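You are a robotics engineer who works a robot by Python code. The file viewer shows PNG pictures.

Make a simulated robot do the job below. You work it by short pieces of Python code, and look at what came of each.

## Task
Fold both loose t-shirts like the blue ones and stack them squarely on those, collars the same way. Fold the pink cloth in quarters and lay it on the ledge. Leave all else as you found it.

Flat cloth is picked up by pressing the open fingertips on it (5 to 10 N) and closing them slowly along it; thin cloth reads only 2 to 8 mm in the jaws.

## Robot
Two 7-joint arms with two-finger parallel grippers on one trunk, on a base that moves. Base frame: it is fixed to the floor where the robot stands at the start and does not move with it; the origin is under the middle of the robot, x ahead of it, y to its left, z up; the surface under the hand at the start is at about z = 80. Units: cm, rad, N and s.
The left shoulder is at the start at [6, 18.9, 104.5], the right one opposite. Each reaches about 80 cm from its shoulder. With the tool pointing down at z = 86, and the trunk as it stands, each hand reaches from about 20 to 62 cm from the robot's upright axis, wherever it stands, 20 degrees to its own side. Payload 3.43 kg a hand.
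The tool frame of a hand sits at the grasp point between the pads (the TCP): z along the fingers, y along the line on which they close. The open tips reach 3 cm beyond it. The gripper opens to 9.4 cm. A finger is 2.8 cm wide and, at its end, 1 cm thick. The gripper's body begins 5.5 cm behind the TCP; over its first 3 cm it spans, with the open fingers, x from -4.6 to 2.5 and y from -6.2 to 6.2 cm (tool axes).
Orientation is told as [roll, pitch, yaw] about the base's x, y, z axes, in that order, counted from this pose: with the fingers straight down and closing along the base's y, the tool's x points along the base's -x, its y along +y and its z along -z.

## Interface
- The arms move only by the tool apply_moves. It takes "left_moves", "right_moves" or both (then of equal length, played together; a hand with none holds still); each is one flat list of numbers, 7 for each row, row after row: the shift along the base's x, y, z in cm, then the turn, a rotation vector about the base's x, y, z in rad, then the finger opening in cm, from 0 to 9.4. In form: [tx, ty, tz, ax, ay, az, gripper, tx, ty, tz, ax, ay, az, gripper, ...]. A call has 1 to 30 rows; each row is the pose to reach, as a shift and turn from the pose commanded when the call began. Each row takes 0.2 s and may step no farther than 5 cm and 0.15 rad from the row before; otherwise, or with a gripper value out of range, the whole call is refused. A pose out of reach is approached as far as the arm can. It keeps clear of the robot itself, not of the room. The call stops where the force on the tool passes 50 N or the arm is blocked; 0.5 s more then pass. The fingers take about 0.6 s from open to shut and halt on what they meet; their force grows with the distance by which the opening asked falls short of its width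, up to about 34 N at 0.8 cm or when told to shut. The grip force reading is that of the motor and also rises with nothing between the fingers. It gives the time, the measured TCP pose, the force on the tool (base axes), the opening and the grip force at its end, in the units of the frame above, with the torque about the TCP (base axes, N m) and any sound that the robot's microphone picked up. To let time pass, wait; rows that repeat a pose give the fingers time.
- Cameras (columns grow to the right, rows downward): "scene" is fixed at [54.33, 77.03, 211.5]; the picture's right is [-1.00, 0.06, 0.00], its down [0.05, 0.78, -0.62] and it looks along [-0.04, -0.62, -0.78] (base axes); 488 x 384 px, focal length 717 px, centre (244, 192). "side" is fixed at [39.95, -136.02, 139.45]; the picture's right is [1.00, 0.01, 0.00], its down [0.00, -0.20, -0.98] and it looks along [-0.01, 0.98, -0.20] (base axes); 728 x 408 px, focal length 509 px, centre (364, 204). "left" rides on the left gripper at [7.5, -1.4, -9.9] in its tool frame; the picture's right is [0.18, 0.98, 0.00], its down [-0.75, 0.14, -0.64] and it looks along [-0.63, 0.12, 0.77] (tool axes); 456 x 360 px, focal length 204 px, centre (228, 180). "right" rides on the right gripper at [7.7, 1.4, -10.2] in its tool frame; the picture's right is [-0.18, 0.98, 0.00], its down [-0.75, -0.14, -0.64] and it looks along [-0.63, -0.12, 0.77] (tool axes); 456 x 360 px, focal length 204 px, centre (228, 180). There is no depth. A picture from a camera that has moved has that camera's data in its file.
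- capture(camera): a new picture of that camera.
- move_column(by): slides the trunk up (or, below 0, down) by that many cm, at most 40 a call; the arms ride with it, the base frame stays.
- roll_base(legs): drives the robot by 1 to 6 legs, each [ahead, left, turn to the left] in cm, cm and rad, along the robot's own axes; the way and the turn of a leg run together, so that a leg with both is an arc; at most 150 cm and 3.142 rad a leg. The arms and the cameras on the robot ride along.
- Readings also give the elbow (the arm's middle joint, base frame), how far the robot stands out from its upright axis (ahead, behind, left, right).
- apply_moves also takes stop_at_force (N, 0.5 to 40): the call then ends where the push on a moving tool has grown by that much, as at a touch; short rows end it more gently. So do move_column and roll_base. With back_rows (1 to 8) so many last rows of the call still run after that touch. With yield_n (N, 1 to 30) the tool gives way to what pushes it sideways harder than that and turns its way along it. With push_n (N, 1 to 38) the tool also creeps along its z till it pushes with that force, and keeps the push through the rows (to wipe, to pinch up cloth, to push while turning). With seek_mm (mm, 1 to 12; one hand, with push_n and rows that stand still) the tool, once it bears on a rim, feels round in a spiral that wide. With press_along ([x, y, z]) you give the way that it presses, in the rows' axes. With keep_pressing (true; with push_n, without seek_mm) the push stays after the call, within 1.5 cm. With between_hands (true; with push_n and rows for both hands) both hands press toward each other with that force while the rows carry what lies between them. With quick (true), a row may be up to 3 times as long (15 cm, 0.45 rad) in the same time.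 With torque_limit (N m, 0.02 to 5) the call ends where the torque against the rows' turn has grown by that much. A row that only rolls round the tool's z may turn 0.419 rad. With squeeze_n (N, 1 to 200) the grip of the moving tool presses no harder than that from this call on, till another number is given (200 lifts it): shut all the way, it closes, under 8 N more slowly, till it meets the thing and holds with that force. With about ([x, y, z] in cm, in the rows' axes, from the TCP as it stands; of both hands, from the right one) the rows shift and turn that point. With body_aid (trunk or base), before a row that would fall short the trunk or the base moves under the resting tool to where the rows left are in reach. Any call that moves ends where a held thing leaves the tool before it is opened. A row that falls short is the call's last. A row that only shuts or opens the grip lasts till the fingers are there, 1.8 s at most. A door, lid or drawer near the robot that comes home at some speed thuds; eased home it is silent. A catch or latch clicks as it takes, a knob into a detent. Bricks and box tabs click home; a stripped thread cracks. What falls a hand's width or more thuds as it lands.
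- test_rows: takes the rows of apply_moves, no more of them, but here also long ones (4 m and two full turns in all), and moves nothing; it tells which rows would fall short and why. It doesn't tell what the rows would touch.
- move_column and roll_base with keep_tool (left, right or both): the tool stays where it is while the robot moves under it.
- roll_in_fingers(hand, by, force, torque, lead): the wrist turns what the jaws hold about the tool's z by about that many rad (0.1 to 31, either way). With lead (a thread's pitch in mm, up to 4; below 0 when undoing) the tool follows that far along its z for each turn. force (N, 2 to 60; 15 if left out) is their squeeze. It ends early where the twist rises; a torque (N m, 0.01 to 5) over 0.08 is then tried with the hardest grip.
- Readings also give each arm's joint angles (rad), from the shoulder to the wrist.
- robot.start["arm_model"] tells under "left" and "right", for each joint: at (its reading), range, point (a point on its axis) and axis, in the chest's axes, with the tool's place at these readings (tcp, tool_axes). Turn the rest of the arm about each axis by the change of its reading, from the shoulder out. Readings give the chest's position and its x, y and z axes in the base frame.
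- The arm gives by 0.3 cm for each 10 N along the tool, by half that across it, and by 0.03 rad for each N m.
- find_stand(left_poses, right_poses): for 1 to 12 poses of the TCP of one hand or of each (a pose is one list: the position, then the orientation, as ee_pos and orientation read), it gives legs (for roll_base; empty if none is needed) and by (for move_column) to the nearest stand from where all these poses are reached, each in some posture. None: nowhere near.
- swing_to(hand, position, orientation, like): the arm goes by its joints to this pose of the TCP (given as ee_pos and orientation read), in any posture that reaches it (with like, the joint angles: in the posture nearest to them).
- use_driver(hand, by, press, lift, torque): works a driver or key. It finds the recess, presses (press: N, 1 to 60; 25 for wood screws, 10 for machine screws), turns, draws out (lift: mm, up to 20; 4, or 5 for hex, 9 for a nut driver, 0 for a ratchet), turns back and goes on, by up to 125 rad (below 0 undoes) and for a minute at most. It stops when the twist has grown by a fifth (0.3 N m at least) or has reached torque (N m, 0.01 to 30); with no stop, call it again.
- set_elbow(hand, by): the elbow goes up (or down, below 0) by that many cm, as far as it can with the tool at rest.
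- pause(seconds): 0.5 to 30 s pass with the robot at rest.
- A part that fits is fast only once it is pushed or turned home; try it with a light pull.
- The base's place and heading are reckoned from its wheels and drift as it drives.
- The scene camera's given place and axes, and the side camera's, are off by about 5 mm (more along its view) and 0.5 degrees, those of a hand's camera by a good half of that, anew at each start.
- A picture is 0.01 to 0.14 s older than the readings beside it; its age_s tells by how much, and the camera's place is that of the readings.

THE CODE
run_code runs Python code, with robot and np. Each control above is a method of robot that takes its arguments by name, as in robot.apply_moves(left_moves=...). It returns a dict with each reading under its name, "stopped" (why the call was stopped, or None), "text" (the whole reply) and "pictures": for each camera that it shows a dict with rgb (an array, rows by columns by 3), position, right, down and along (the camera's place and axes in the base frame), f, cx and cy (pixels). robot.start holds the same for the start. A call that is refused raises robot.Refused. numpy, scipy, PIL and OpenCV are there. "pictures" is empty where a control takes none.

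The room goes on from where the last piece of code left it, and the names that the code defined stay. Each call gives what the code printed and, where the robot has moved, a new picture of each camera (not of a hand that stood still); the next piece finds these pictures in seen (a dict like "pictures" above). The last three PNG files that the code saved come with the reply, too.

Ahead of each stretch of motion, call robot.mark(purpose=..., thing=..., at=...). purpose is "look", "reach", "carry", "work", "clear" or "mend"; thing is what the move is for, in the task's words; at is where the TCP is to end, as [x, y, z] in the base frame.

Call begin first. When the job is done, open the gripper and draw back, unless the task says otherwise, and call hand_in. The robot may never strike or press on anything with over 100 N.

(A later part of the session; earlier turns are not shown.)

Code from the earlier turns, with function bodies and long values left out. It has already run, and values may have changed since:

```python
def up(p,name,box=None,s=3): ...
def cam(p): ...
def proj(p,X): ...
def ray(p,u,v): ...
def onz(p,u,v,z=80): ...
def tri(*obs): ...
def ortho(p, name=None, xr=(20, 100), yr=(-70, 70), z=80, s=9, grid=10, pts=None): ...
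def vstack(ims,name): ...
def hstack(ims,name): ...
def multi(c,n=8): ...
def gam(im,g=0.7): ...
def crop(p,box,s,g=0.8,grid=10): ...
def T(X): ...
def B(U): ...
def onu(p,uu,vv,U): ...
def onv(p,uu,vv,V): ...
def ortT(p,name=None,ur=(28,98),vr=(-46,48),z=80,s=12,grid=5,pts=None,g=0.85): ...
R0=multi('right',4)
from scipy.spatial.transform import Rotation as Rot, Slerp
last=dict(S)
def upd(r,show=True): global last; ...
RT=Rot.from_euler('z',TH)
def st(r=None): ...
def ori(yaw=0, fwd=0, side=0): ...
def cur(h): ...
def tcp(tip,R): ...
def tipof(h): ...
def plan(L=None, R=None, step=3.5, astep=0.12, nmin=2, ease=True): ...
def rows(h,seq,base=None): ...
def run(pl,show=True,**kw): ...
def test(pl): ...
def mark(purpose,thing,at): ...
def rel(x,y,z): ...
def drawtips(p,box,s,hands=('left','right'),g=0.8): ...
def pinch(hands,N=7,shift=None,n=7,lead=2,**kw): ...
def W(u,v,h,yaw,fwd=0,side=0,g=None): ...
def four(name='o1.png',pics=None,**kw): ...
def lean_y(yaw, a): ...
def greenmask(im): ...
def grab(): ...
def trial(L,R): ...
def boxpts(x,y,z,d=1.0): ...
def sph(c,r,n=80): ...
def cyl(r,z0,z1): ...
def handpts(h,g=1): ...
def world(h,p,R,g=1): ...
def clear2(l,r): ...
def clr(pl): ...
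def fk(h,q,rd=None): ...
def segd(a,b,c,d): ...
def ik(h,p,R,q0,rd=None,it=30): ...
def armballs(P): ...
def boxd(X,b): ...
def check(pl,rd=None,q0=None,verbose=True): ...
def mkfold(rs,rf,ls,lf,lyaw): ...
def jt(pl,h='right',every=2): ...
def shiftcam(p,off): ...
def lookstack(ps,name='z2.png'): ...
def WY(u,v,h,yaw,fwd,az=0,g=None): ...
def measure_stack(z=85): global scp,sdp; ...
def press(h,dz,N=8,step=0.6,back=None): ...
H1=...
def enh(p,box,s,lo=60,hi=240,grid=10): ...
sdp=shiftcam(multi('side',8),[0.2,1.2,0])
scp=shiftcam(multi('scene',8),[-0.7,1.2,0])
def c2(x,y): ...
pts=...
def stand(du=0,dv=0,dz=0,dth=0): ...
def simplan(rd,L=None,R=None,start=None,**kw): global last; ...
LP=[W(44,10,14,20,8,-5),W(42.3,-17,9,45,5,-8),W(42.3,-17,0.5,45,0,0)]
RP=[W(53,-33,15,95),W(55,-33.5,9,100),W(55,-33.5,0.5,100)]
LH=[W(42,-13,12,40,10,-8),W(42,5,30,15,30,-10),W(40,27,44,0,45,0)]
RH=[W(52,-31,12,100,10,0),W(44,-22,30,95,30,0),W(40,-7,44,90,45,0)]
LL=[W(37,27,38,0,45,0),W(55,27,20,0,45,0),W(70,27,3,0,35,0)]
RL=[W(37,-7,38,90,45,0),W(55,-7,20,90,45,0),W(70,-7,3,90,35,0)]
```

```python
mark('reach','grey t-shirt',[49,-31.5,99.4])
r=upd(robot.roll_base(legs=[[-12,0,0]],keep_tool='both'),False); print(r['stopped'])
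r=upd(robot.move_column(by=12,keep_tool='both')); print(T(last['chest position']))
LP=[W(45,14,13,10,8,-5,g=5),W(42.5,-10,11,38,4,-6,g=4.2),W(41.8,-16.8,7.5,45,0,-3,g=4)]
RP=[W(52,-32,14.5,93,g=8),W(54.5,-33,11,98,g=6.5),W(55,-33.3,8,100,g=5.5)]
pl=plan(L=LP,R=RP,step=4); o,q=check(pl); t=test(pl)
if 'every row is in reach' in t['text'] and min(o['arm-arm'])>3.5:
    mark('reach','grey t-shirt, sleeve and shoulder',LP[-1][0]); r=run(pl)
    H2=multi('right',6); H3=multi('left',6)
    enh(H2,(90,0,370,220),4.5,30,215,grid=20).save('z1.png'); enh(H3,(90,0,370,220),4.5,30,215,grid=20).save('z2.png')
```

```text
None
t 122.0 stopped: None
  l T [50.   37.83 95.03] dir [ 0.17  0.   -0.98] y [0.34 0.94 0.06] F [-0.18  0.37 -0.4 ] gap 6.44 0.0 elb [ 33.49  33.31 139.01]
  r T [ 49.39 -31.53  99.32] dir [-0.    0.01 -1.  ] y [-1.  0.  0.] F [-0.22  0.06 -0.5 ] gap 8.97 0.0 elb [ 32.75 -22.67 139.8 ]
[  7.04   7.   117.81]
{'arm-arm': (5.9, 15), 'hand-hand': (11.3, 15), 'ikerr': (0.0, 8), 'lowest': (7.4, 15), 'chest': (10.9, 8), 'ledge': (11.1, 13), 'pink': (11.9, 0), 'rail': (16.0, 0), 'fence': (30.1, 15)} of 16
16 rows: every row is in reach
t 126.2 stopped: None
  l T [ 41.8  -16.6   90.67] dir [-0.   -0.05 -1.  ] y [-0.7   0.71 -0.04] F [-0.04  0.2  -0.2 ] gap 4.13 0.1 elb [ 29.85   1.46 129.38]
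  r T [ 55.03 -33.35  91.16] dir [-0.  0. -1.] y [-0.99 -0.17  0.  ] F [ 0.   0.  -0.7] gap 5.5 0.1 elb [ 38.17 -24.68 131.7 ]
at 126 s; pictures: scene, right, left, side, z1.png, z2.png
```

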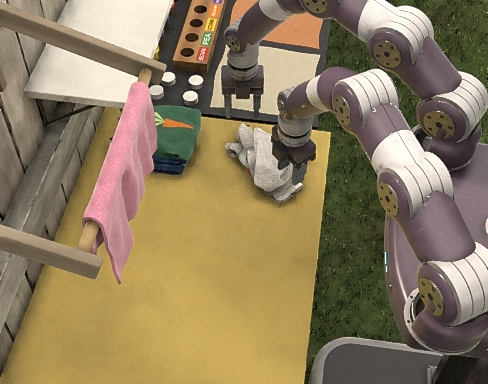

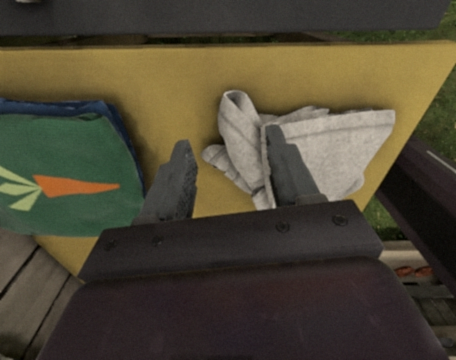

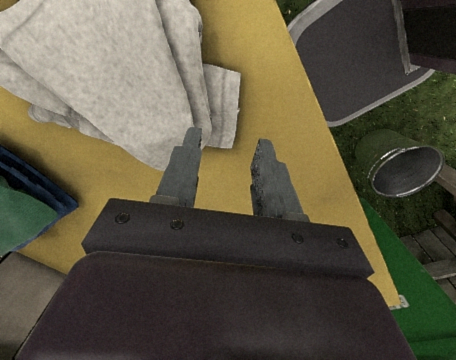

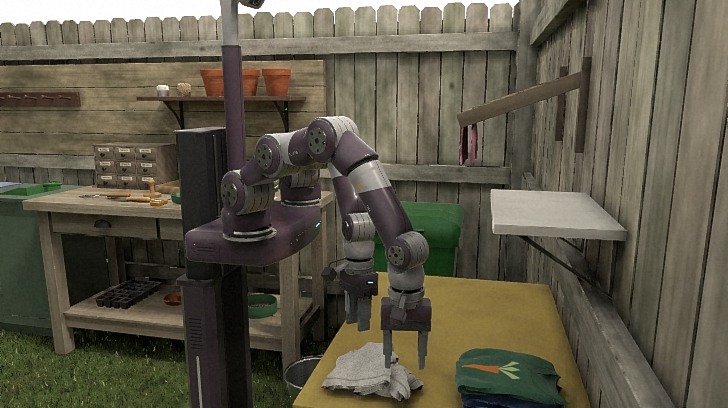

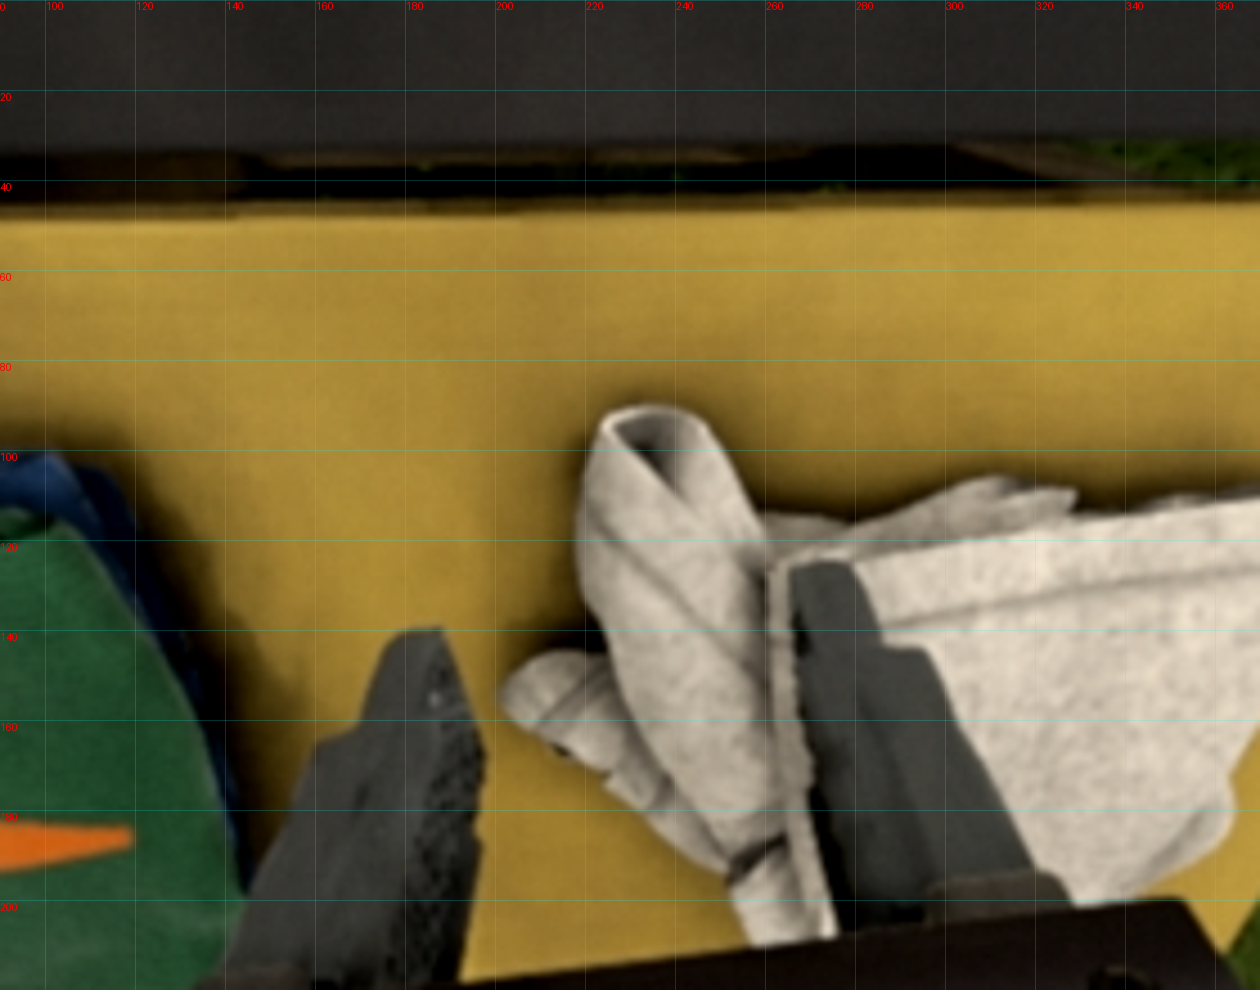

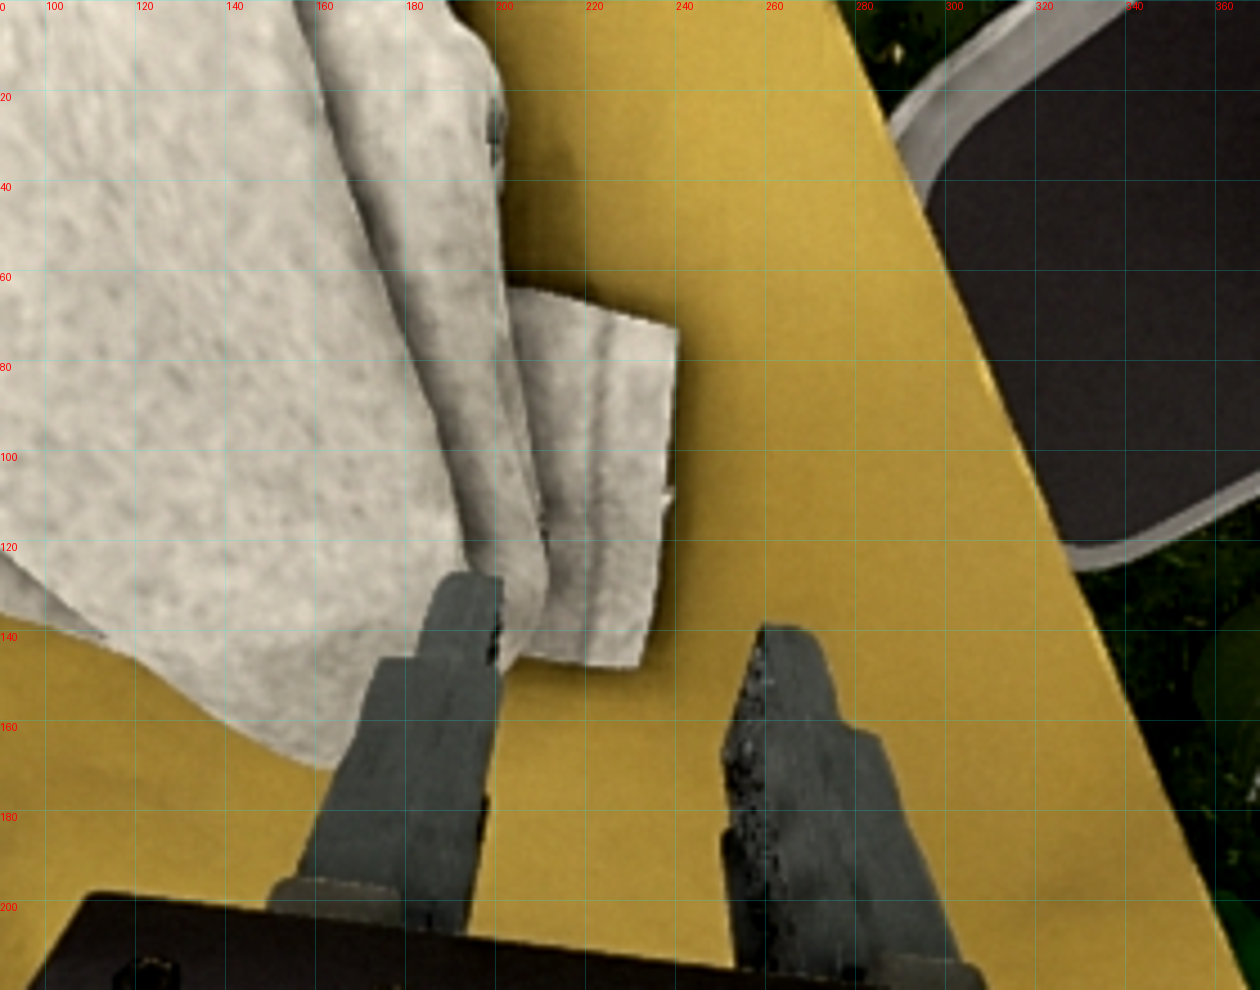

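```python
pts={'sleeve c1':[(H3,240.5,73),(R0,130,110),(scp,303.5,186)],'sleeve c2':[(H3,232,148),(R0,175,141),(scp,280,201)],
 'A tip':[(H2,224,94),(H1,*c2(355,295))],'A tip2':[(H2,243,91),(H1,*c2(420,280))],'A notch':[(H2,241,109),(H1,*c2(425,343))],
 'hem far corner':[(H2,261,126),(H1,*c2(497,390))],'B tip':[(H2,201.5,155),(H1,*c2(350,545))],'lower hem end':[(H2,329,109),(H1,*c2(762,293)),(sdp,353.5,392)]}
for n,o in pts.items():
    X,e=tri(*o); print(n,T(X),e)
for z in (80.5,81.5): print(z,[T(onz(H3,u,v,z))[:2] for u,v in [(240.5,73),(232,148),(203,64),(205,146),(211,125)]])
print([T(onz(H2,u,v,82.5))[:2] for u,v in [(224,94),(243,91),(218,120),(258,117),(226,150)]])
```

```text
sleeve c1 [ 38.63 -19.29  81.24] [0.34, 0.19, 0.38]
sleeve c2 [ 43.38 -13.67  81.53] [0.19, 0.01, 0.19]
A tip [ 55.42 -35.49  82.38] [0.06, 0.06]
A tip2 [ 53.72 -35.48  81.78] [0.01, 0.01]
A notch [ 53.9  -34.13  82.57] [0.01, 0.01]
hem far corner [ 52.1  -32.94  83.74] [0.02, 0.02]
B tip [ 58.1  -29.02  82.38] [0.01, 0.01]
lower hem end [ 44.99 -33.39  81.3 ] [0.12, 0.24, 0.19]
80.5 [array([ 39.02, -19.13]), array([ 43.9 , -13.23]), array([ 41.38, -21.6 ]), array([ 46.3 , -15.12]), array([ 44.23, -16.72])]
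81.5 [array([ 38.94, -19.29]), array([ 43.58, -13.67]), array([ 41.19, -21.64]), array([ 45.87, -15.48]), array([ 43.9 , -16.99])]
[array([ 55.45, -35.48]), array([ 53.76, -35.7 ]), array([ 56.1 , -33.06]), array([ 52.25, -33.3 ]), array([ 55.4 , -29.67])]
at 126 s; pictures: none, as the robot has not moved
```

```python
LP=[W(41.3,-16.5,4,50,9,-7.5,g=2.7),W(41.95,-17.0,0.9,50,9,-7.5,g=2.7)]
RP=[W(54.7,-34.5,4.8,100,g=4.4),W(54.6,-34.5,0.7,100,g=4.4)]
pl=plan(L=LP,R=RP,step=2); o,q=check(pl); t=test(pl)
if 'every row is in reach' in t['text'] and min(o['arm-arm'])>3.5:
    mark('reach','grey t-shirt, sleeve and far piece',LP[-1][0]); r=run(pl)
    mark('work','grey t-shirt, pinch',LP[-1][0])
    r=pinch(('left','right'),N=5,shift={'left':[0.6,-0.5,0]},n=6,press_along=[0,0,-1]); print(tipof('left'),tipof('right'))
    ps=grab(); hstack([enh(ps['left'],(140,40,320,200),4,30,215,grid=0),enh(ps['right'],(140,40,320,200),4,30,215,grid=0)],'z1.png')
```

```text
{'arm-arm': (5.0, 2), 'hand-hand': (12.2, 0), 'ikerr': (0.0, 1), 'lowest': (0.5, 4), 'chest': (11.0, 2), 'ledge': (11.6, 0), 'pink': (26.8, 0), 'rail': (25.1, 0), 'fence': (30.2, 0)} of 5
5 rows: every row is in reach
t 127.8 stopped: None
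  l T [ 41.47 -16.56  83.98] dir [ 0.15 -0.13 -0.98] y [-0.75  0.63 -0.2 ] F [-0.02  0.1  -0.5 ] gap 2.73 0.2 elb [ 29.34   0.03 126.09]
  r T [ 54.51 -34.45  83.76] dir [ 0.01 -0.   -1.  ] y [-0.98 -0.18 -0.  ] F [-0.1  -0.02 -0.5 ] gap 4.37 0.0 elb [ 39.54 -26.23 126.  ]
t 129.7 stopped: None
  l T [ 42.07 -17.07  83.35] dir [ 0.15 -0.13 -0.98] y [-0.76  0.63 -0.2 ] F [-1.62  0.88  4.6 ] gap 0.35 6.0 elb [ 29.71  -0.21 125.  ]
  r T [ 54.54 -34.47  82.98] dir [ 0.   -0.01 -1.  ] y [-0.98 -0.18 -0.  ] F [-1.07  0.69  5.4 ] gap 0.78 5.8 elb [ 39.77 -26.3  125.22]
[ 42.53 -17.46  80.41] [ 54.55 -34.49  79.98]
at 130 s; pictures: scene, right, left, side, z1.png
```

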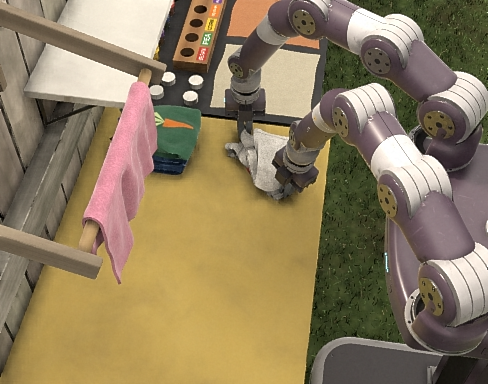

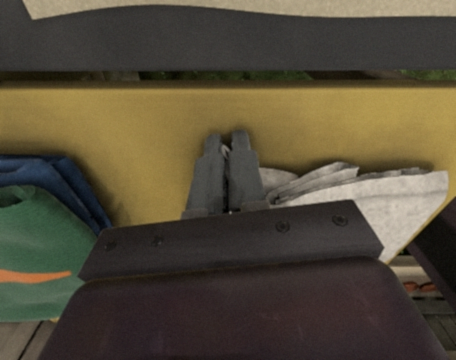

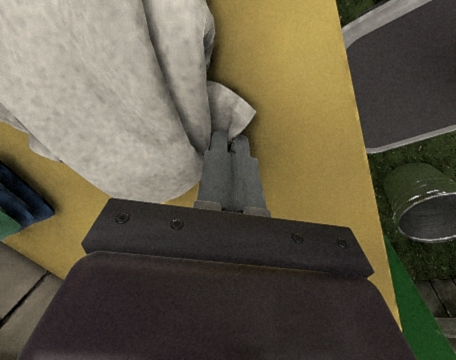

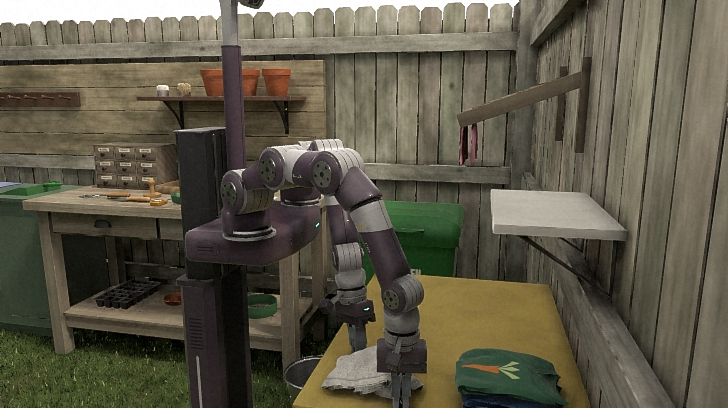

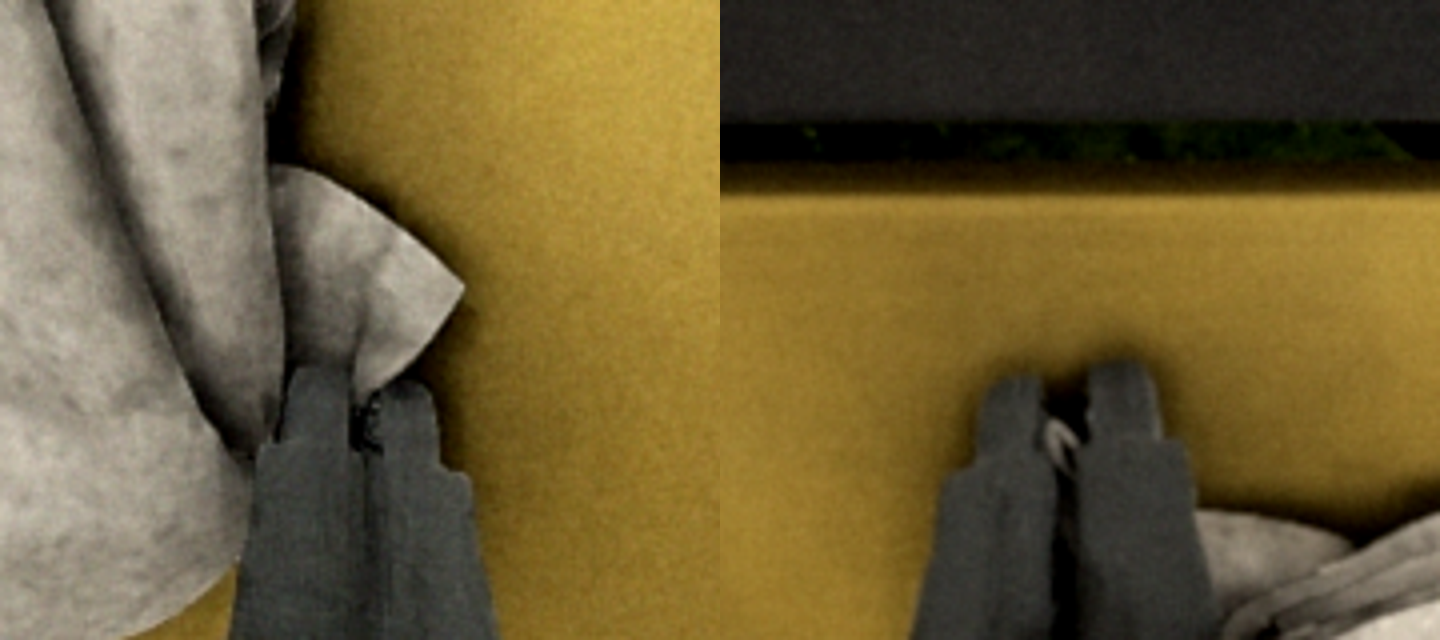

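```python
LH=[W(43,-15,10,45,8,-8),W(45,-3,26,28,14,-8),W(46,12,40,8,22,-4),W(46,19,45,0,25,0)]
RH=[W(53,-33,10,100,3,0),W(50,-24,26,96,12,3),W(47,-10,40,92,22,3),W(46,-4,45,90,25,0)]
pl=plan(L=LH,R=RH,step=3.5); o,q=check(pl); t=test(pl)
def lookhang(ps,name='z1.png'):
    hstack([enh(ps['side'],(300,120,480,360),4,10,200,grid=20),enh(ps['scene'],(150,40,370,320),3.43,30,250,grid=20)],name)
if 'every row is in reach' in t['text'] and min(o['arm-arm'])>3.5:
    mark('carry','grey t-shirt, lift to spread it',LH[-1][0]); r=run(pl); ps=grab(); lookhang(ps)
```

```text
{'arm-arm': (5.6, 0), 'hand-hand': (11.4, 3), 'ikerr': (0.0, 13), 'lowest': (1.7, 0), 'chest': (11.7, 4), 'ledge': (13.9, 2), 'pink': (14.5, 13), 'rail': (14.3, 14), 'fence': (30.9, 0)} of 18
18 rows: every row is in reach
t 133.9 stopped: None
  l T [ 44.67  19.11 127.56] dir [ 0.42 -0.   -0.91] y [ 0.  1. -0.] F [-0.26  0.25 -1.1 ] gap 0.35 5.4 elb [ 10.06  26.66 150.29]
  r T [ 44.73  -3.89 127.66] dir [ 0.42  0.   -0.91] y [-0.91 -0.   -0.42] F [-0.04  0.2  -0.5 ] gap 0.78 5.4 elb [ 10.47 -12.68 149.98]
at 134 s; pictures: scene, right, left, side, z1.png
```

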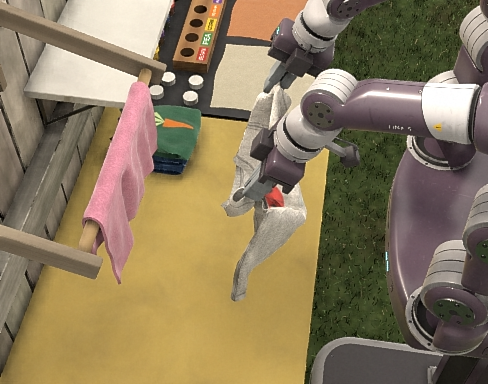

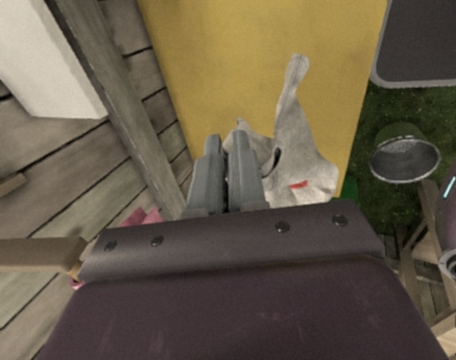

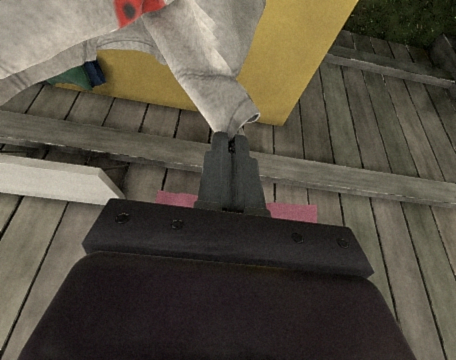

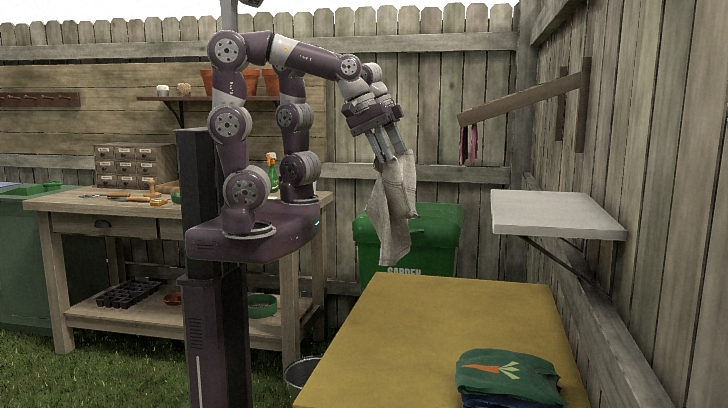

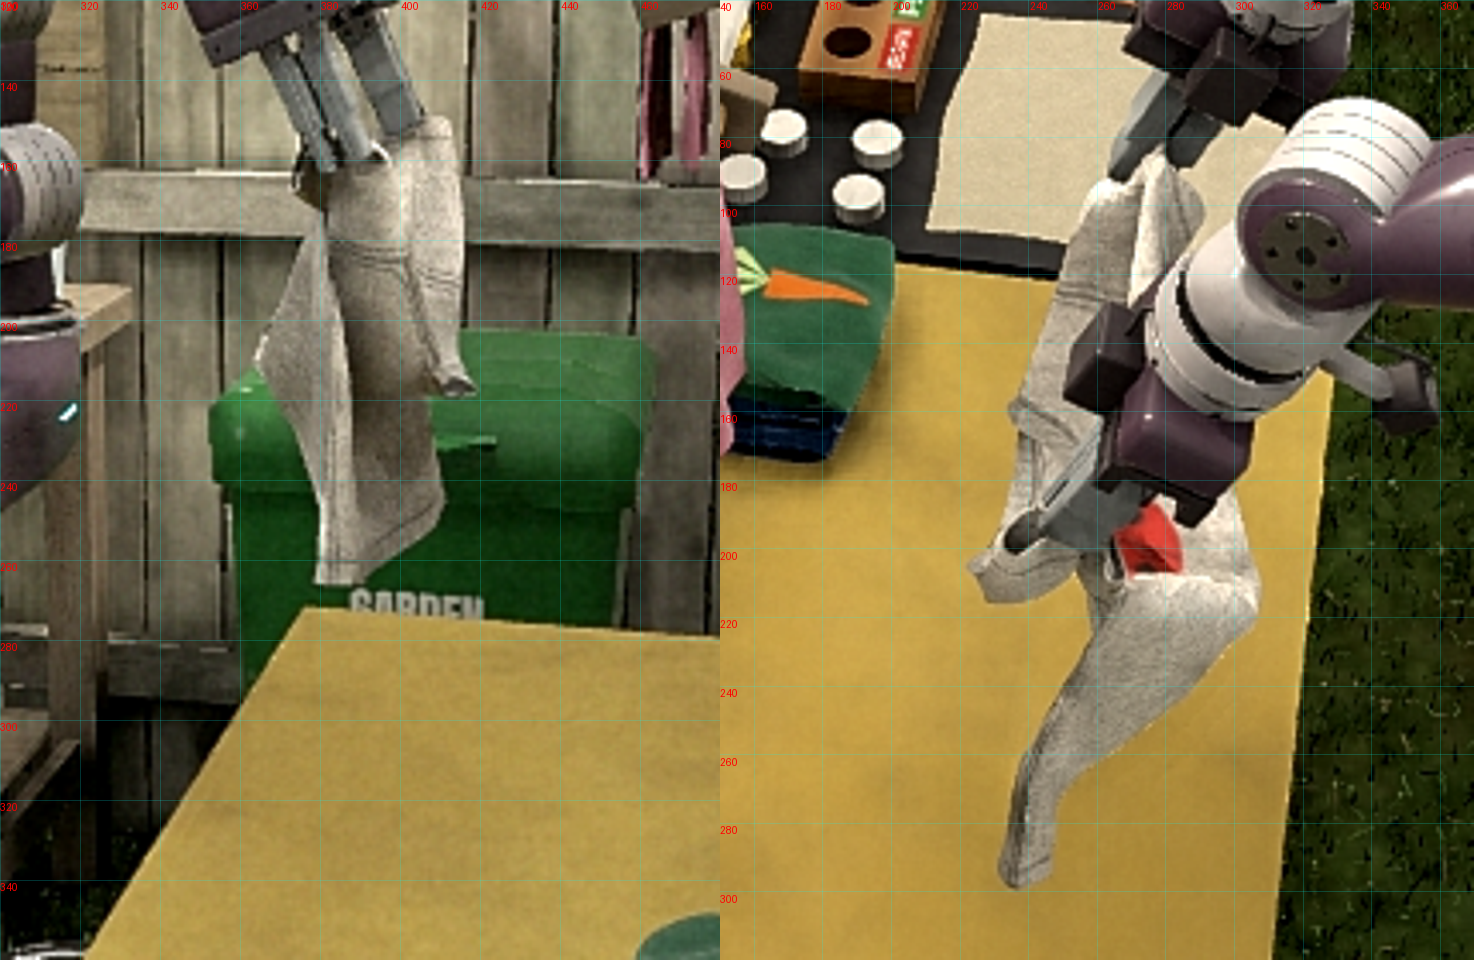

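```python
pl=plan(L=[W(46,27,45,0,25,0)],R=[W(46,-11,45,90,25,0)],step=1.2); o,q=check(pl); t=test(pl)
mark('work','grey t-shirt, spread it',pl['left'][-1][0]); r=run(pl,stop_at_force=3); ps=grab(); lookhang(ps)
hstack([enh(ps['left'],(0,0,340,220),2.2,20,215,grid=0),enh(ps['right'],(120,0,456,220),2.2,20,215,grid=0)],'z2.png')
```

```text
{'arm-arm': (15.2, 0), 'hand-hand': (14.3, 0), 'ikerr': (0.0, 2), 'lowest': (44.3, 0), 'chest': (24.8, 0), 'ledge': (23.8, 0), 'pink': (14.7, 7), 'rail': (15.0, 7), 'fence': (43.2, 7)} of 8
8 rows: every row is in reach
t 140.2 stopped: None
  l T [ 44.68  26.91 127.84] dir [ 0.42 -0.01 -0.91] y [ 0.01  1.   -0.  ] F [-0.29 -0.06 -1.1 ] gap 0.35 5.0 elb [  9.05  25.74 150.18]
  r T [ 44.75 -11.07 127.75] dir [ 0.42 -0.   -0.91] y [-0.91  0.   -0.42] F [-0.08  0.39 -0.6 ] gap 0.78 5.4 elb [  9.   -11.97 149.88]
at 141 s; pictures: scene, right, left, side, z1.png, z2.png
```

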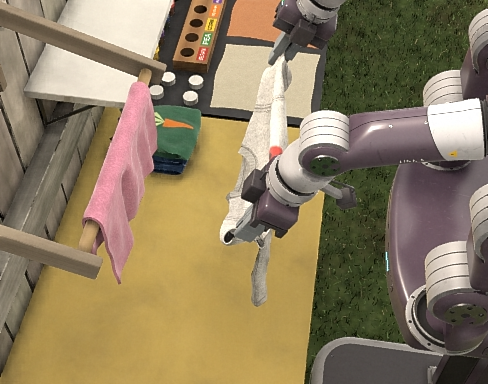

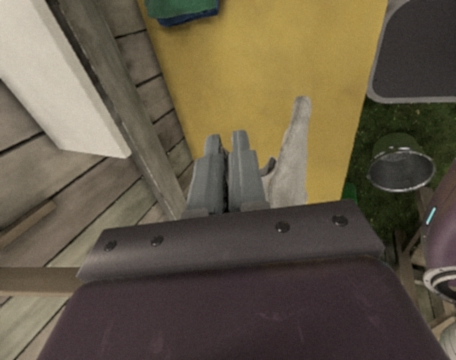

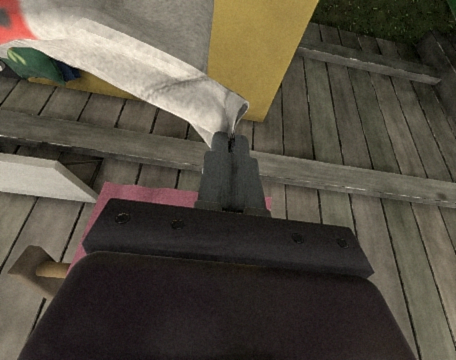

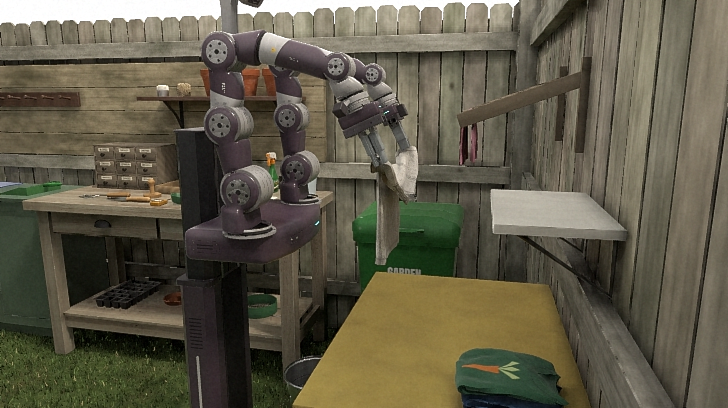

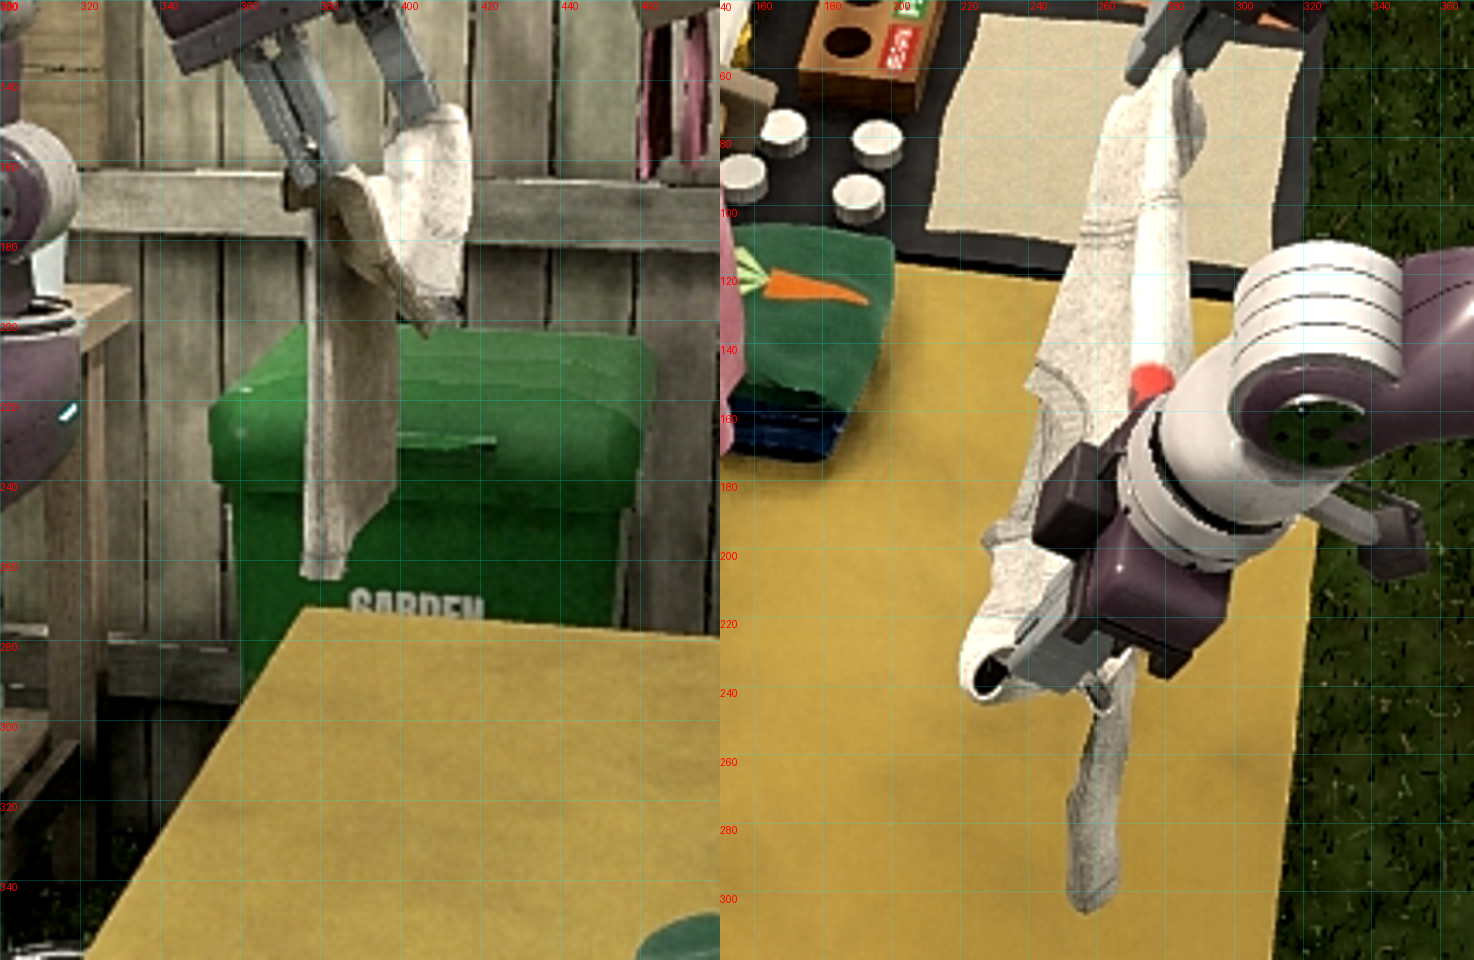

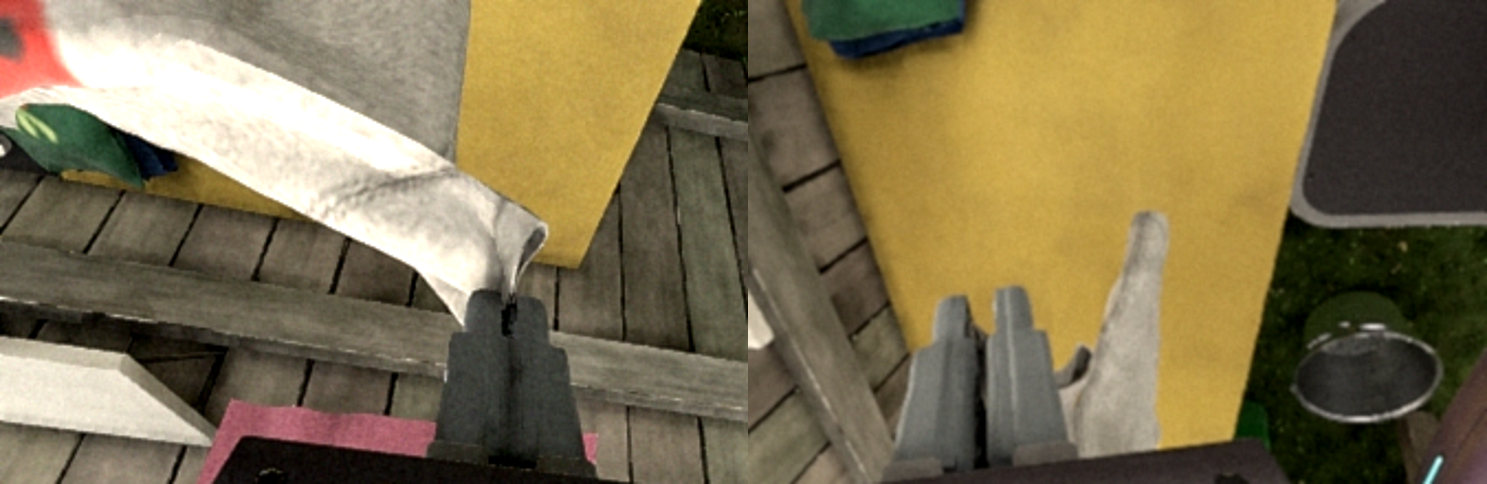

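```python
sdp=shiftcam(multi('side',3),[0.2,1.2,0]); scp=shiftcam(multi('scene',3),[-0.7,1.2,0])
for n,o in {'hem right':[(sdp,376,264),(ps['right'],303,97)],'hem left':[(sdp,398,243),(scp,257,305)],'collar r':[(sdp,406,203),(scp,239,153)],'collar l':[(sdp,414,198),(scp,227,198)]}.items():
    X,e=tri(*o); print(n,T(X),e)
def hang(cu,cv,h,ang,lf,rf,ls=0,rs=0,half=19.2,dl=0):
    a=np.radians(ang); d=np.array([np.sin(a),np.cos(a)])*half
    return W(cu+d[0],cv+d[1],h+dl,-ang,lf,ls),W(cu-d[0],cv-d[1],h,90-ang,rf,rs)
def laypath(rs0=15,rs1=5):
    w=[hang(47,7,37,8,45,25),hang(50,5,32.2,28,64,20,-4,rs0*.4),hang(54,4,31.8,58,69,12,-8,rs0*.8),hang(57.5,3.5,31.6,90,69,5,-8,rs0),
       hang(57.5,4.5,28,90,66,5,-6,rs0),hang(57.5,11,21,90,58,3,-4,rs0),hang(57.5,21,11.5,90,45,0,-5,rs1+4),hang(57.5,31,2.2,90,32,0,-8,rs1)]
    return [a for a,b in w],[b for a,b in w]
for du,dv,dz in ((0,0,0),(0,0,-6),(0,10,0),(2,10,-6)):
    print(du,dv,dz); L,R=laypath(); o,q=simplan(stand(du,dv,dz),L,R)
L,R=laypath(); pl=plan(L=L,R=R); t=test(pl); o,q=check(pl)
for k in ('arm-arm','pink','ledge','chest','ikerr'): print(k,np.round(o[k],1))
```

```text
hem right [44.53 -5.46 99.4 ] [0.43, 0.43]
hem left [44.46 22.86 96.71] [0.73, 0.73]
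collar r [ 50.3    1.46 113.56] [0.06, 0.06]
collar l [ 50.96  11.64 112.93] [0.16, 0.16]
0 0 0
{'arm-arm': (-2.3, 29), 'hand-hand': (8.6, 17), 'ikerr': (0.0, 27), 'lowest': (1.5, 29), 'chest': (5.8, 23), 'ledge': (3.9, 17), 'pink': (-0.8, 15), 'rail': (8.6, 16), 'fence': (12.7, 29)} of 30
0 0 -6
{'arm-arm': (-2.6, 29), 'hand-hand': (8.6, 17), 'ikerr': (0.1, 4), 'lowest': (1.5, 29), 'chest': (6.0, 26), 'ledge': (3.9, 17), 'pink': (-0.8, 15), 'rail': (9.2, 16), 'fence': (12.7, 29)} of 30
0 10 0
{'arm-arm': (0.4, 30), 'hand-hand': (8.5, 18), 'ikerr': (0.0, 27), 'lowest': (1.5, 30), 'chest': (5.7, 24), 'ledge': (3.8, 18), 'pink': (-0.8, 16), 'rail': (9.2, 17), 'fence': (12.7, 30)} of 31
2 10 -6
{'arm-arm': (0.9, 30), 'hand-hand': (8.6, 17), 'ikerr': (1.0, 14), 'lowest': (1.5, 30), 'chest': (4.0, 27), 'ledge': (3.8, 17), 'pink': (-0.6, 15), 'rail': (9.2, 17), 'fence': (12.7, 30)} of 31
30 rows: right hand would fall short: row 28 (row 28: the arm would meet the other arm; short by 1.7 cm and 0.0 rad; another posture of the arm reaches the last pose; with body_aid the robot looks for a place from which the rows are in reach)
{'arm-arm': (-2.3, 29), 'hand-hand': (8.6, 17), 'ikerr': (0.0, 27), 'lowest': (1.5, 29), 'chest': (5.8, 23), 'ledge': (3.9, 17), 'pink': (-0.8, 15), 'rail': (8.6, 16), 'fence': (12.7, 29)} of 30
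arm-arm [25.8 25.7 25.7 25.8 25.8 25.7 25.7 25.6 24.7 23.  21.1 19.2 17.  13.8 10.5  7.8  5.7  5.3  5.9  5.6  5.5  5.1  4.3  3.4  2.3  1.4  0.2 -1.  -1.9 -2.3]
pink [14.4 13.4 12.2 10.8  9.2  7.7  6.4  5.5  4.6  2.8  0.4  0.   0.   0.  -0.4 -0.8  0.2  0.6  1.5  2.2  3.   3.2  3.4  3.3  3.4  3.3  3.6  3.8  4.7  5.1]
ledge [23.6 23.6 24.  24.6 25.3 26.  26.5 25.6 23.5 21.3 19.3 17.1 14.6 11.6  8.5  5.8  4.   3.9  6.1  9.  11.9 14.7 17.6 20.5 23.6 26.2 28.8 31.3 33.7 34.9]
chest [23.  19.1 16.  14.3 14.1 15.4 14.6 14.1 13.6 13.1 12.8 12.7 12.8 13.2 13.7 14.2 14.7 13.6 10.9  9.   7.5  6.4  5.8  5.8  6.   6.   6.1  6.2  6.9  7.4]
ikerr [0. 0. 0. 0. 0. 0. 0. 0. 0. 0. 0. 0. 0. 0. 0. 0. 0. 0. 0. 0. 0. 0. 0. 0. 0. 0. 0. 0. 0. 0.]
at 141 s; pictures: scene, side
```

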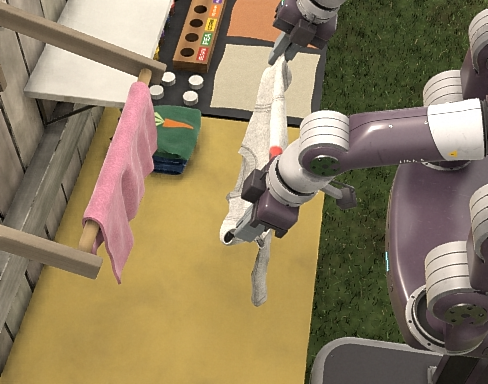

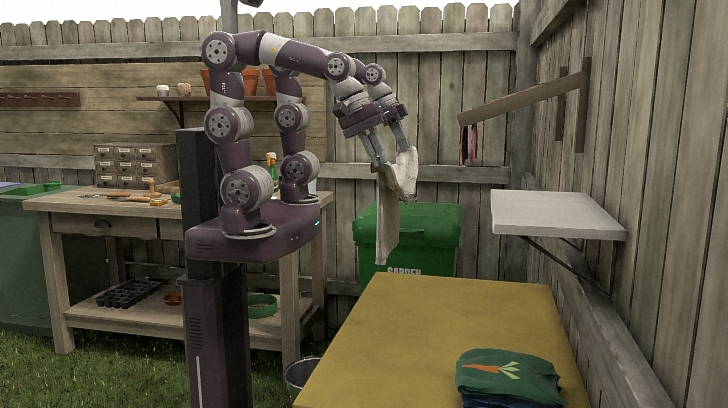

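```python
def laypath(v0=-5,ls=-14,rs=24,ls1=-14,rs1=22,rf1=0):
    w=[hang(47,6,36,8,45,25),hang(50,2.5,29.8,28,63,20,ls*.4,rs*.4),hang(54,v0+3,29.2,58,68,12,ls*.8,rs*.8),hang(57.5,v0,28.8,90,68,5,ls,rs),
       hang(57.5,v0+0.7,25,90,65,5,ls,rs),hang(57.5,v0+7,18.5,90,57,3,ls,rs),hang(57.5,v0+16,10,90,44,rf1,ls1,rs1),hang(57.5,v0+25.5,2.2,90,32,rf1,ls1,rs1)]
    return [a for a,b in w],[b for a,b in w]
for a in (dict(),dict(ls=-20,rs=30,ls1=-22,rs1=28),dict(v0=-7,ls=-18,rs=28,ls1=-20,rs1=25,rf1=-8)):
    L,R=laypath(**a); pl=plan(L=L,R=R); print(a); o,q=check(pl); t=test(pl); print(np.round(o['arm-arm'],1))
```

```text
{}
{'arm-arm': (7.3, 28), 'hand-hand': (10.0, 17), 'ikerr': (0.0, 10), 'lowest': (1.3, 28), 'chest': (5.5, 21), 'ledge': (0.0, 16), 'pink': (0.7, 12), 'rail': (10.4, 16), 'fence': (12.6, 28)} of 29
29 rows: left hand would fall short: row 4, 5, 6, 7, 8, 9, 10 (row 4: joint 2 at its end (1 is at the shoulder); short by 1.3 cm and 0.052 rad; another posture of the arm reaches the last pose; with body_aid the robot looks for a place from which the rows are in reach)
[25.8 25.7 25.7 25.6 25.4 25.1 24.8 24.5 24.3 24.  22.7 21.4 19.5 16.6 13.6 10.9  8.9  8.5  9.3 10.  10.6 11.3 11.4 10.6  9.8  9.4  8.9  7.9  7.3]
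{'ls': -20, 'rs': 30, 'ls1': -22, 'rs1': 28}
{'arm-arm': (10.1, 29), 'hand-hand': (11.6, 17), 'ikerr': (0.0, 8), 'lowest': (1.2, 29), 'chest': (5.4, 22), 'ledge': (0.0, 17), 'pink': (0.6, 13), 'rail': (10.4, 17), 'fence': (12.6, 29)} of 30
30 rows: left hand would fall short: row 4, 6, 7, 8, 9, 10, 11 (row 4: joint 2 at its end (1 is at the shoulder); short by 0.8 cm and 0.035 rad; another posture of the arm reaches the last pose; with body_aid the robot looks for a place from which the rows are in reach)
[25.8 25.7 25.7 25.6 25.3 25.  24.7 24.5 24.3 24.1 23.9 23.6 22.7 20.4 17.4 14.4 11.8 10.2 10.4 11.2 11.9 12.6 13.5 14.3 13.8 13.1 12.6 12.  10.8 10.1]
{'v0': -7, 'ls': -18, 'rs': 28, 'ls1': -20, 'rs1': 25, 'rf1': -8}
{'arm-arm': (9.5, 29), 'hand-hand': (11.0, 17), 'ikerr': (0.0, 25), 'lowest': (1.2, 29), 'chest': (5.6, 21), 'ledge': (0.0, 17), 'pink': (0.9, 12), 'rail': (10.6, 17), 'fence': (12.6, 29)} of 30
30 rows: left hand would fall short: row 4, 6, 7, 8, 9 (row 4: joint 2 at its end (1 is at the shoulder); short by 0.8 cm and 0.035 rad; another posture of the arm reaches the last pose; with body_aid the robot looks for a place from which the rows are in reach)
[25.8 25.7 25.7 25.6 25.4 25.1 24.8 24.5 24.3 23.9 23.5 23.1 22.1 19.8 16.9 13.9 11.3  9.7  9.9 10.7 11.4 12.1 12.5 12.9 12.5 11.6 11.  10.4  9.8  9.5]
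at 141 s; pictures: scene, side
```

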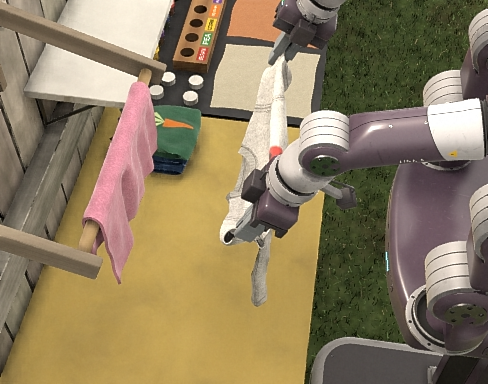

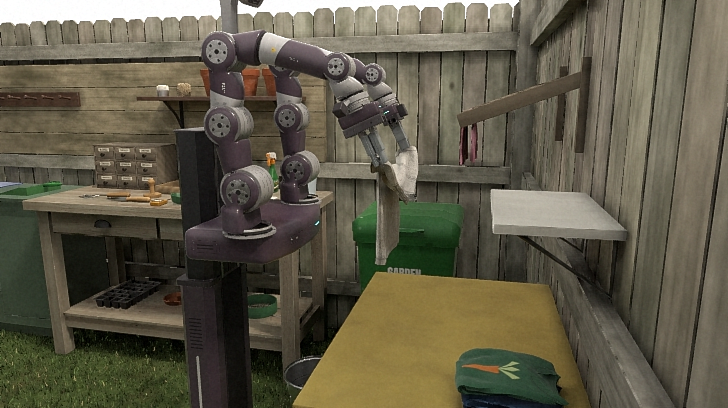

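```python
def laypath(v0=-2,ls=-16,rs=26,ls1=-18,rs1=25,rf1=-3):
    w=[hang(48,6.5,37,10,32,25),hang(51,4,30,30,52,20,ls*.4,rs*.4),hang(54,v0+3,29,56,69,12,ls*.8,rs*.8),hang(57.5,v0,28.6,90,74,5,ls,rs),
       hang(57.5,v0+0.7,24.8,90,68,5,ls,rs),hang(57.5,v0+7,18.3,90,57,3,ls,rs),hang(57.5,v0+16,9.8,90,44,rf1,ls1,rs1),hang(57.5,v0+25,2.2,90,32,rf1,ls1,rs1)]
    return [a for a,b in w],[b for a,b in w]
LA,RA=laypath(); pl=plan(L=LA,R=RA); o,q=check(pl); t=test(pl); print(np.round(o['pink'],1),np.round(o['ledge'],1))
pl=plan(L=LA[:4],R=RA[:4],step=3,astep=0.1); o,q=check(pl); t=test(pl)
if 'every row is in reach' in t['text'] and min(o['ledge'])>1.8 and min(o['pink'])>-0.8:
    mark('carry','grey t-shirt, turn it to lay it chest down',LA[3][0]); r=run(pl); ps=grab()
    hstack([crop(ps['side'],(330,190,560,380),3.8,grid=20),crop(ps['scene'],(90,100,330,320),2.8,grid=20)],'z1.png')
```

```text
{'arm-arm': (7.9, 28), 'hand-hand': (9.9, 17), 'ikerr': (0.0, 5), 'lowest': (1.2, 28), 'chest': (5.5, 21), 'ledge': (2.3, 16), 'pink': (0.8, 13), 'rail': (11.1, 23), 'fence': (12.6, 28)} of 29
29 rows: every row is in reach
[13.9 12.1 10.1  8.3  7.3  6.9  5.8  4.2  2.7  1.8  1.6  1.5  1.1  0.8  2.4  3.7  5.3  5.7  5.8  5.   4.7  4.6  4.5  4.4  4.4  4.2  4.5  4.9  5.3] [23.5 23.5 23.8 24.4 25.2 25.5 25.8 23.8 21.8 19.6 17.3 15.1 12.4  9.4  6.1  3.6  2.3  2.4  4.9  7.8 10.8 13.5 16.4 19.4 22.5 25.6 28.  30.4 31.3]
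{'arm-arm': (7.7, 20), 'hand-hand': (9.9, 20), 'ikerr': (0.0, 9), 'lowest': (25.2, 13), 'chest': (9.4, 13), 'ledge': (1.8, 20), 'pink': (1.1, 15), 'rail': (11.5, 4), 'fence': (13.2, 20)} of 21
21 rows: left hand would fall short: row 7 (row 7: joint 2 at its end (1 is at the shoulder); short by 0.6 cm and 0.017 rad; another posture of the arm reaches the last pose; with body_aid the robot looks for a place from which the rows are in reach)
at 141 s; pictures: scene, side
```

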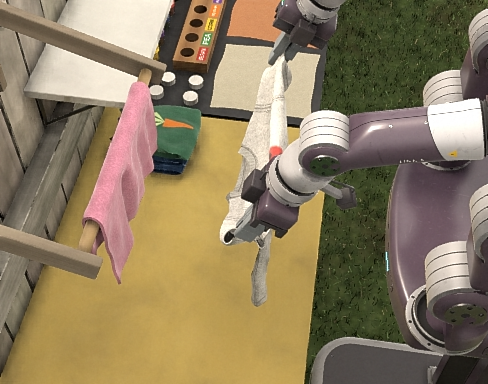

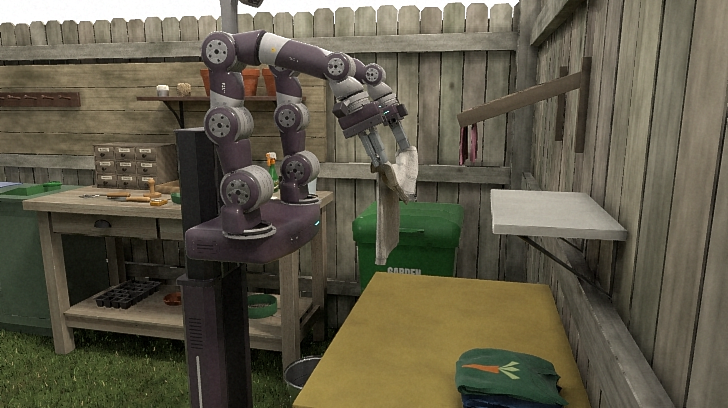

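```python
def laypath(v0=-1.5,ls=-16,rs=26,ls1=-18,rs1=25,rf1=-3):
    w=[hang(49,6.5,37,10,30,25),hang(52,4,30,30,49,20,ls*.4,rs*.4),hang(54.5,v0+3,29,56,69,12,ls*.8,rs*.8),hang(57.5,v0,28.4,90,74,5,ls,rs),
       hang(57.5,v0+0.7,24.8,90,68,5,ls,rs),hang(57.5,v0+7,18.3,90,57,3,ls,rs),hang(57.5,v0+16,9.8,90,44,rf1,ls1,rs1),hang(57.5,v0+25,2.2,90,32,rf1,ls1,rs1)]
    return [a for a,b in w],[b for a,b in w]
LA,RA=laypath()
pl=plan(L=LA[:4],R=RA[:4],step=3,astep=0.1); o,q=check(pl); t=test(pl)
if 'every row is in reach' in t['text'] and min(o['ledge'])>1.7 and min(o['pink'])>-0.8:
    mark('carry','grey t-shirt, turn it to lay it chest down',LA[3][0]); r=run(pl); ps=grab()
    hstack([crop(ps['side'],(330,190,560,380),3.8,grid=20),crop(ps['scene'],(90,100,330,320),2.8,grid=20)],'z1.png')
```

```text
{'arm-arm': (7.7, 21), 'hand-hand': (9.9, 21), 'ikerr': (0.0, 9), 'lowest': (25.2, 14), 'chest': (9.6, 14), 'ledge': (2.3, 21), 'pink': (1.0, 16), 'rail': (10.2, 4), 'fence': (13.2, 21)} of 22
22 rows: every row is in reach
t 146.3 stopped: None
  l T [ 73.93  -0.8  109.22] dir [ 0.95 -0.2  -0.24] y [0.28 0.16 0.95] F [-0.61 -0.03 -1.3 ] gap 0.35 4.7 elb [ 36.01  13.41 131.9 ]
  r T [ 38.08  -2.88 111.15] dir [ 0.09  0.44 -0.89] y [-0.02  0.9   0.44] F [ 0.29  0.06 -0.9 ] gap 0.78 5.0 elb [ 17.53 -11.78 149.69]
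at 147 s; pictures: scene, right, left, side, z1.png
```

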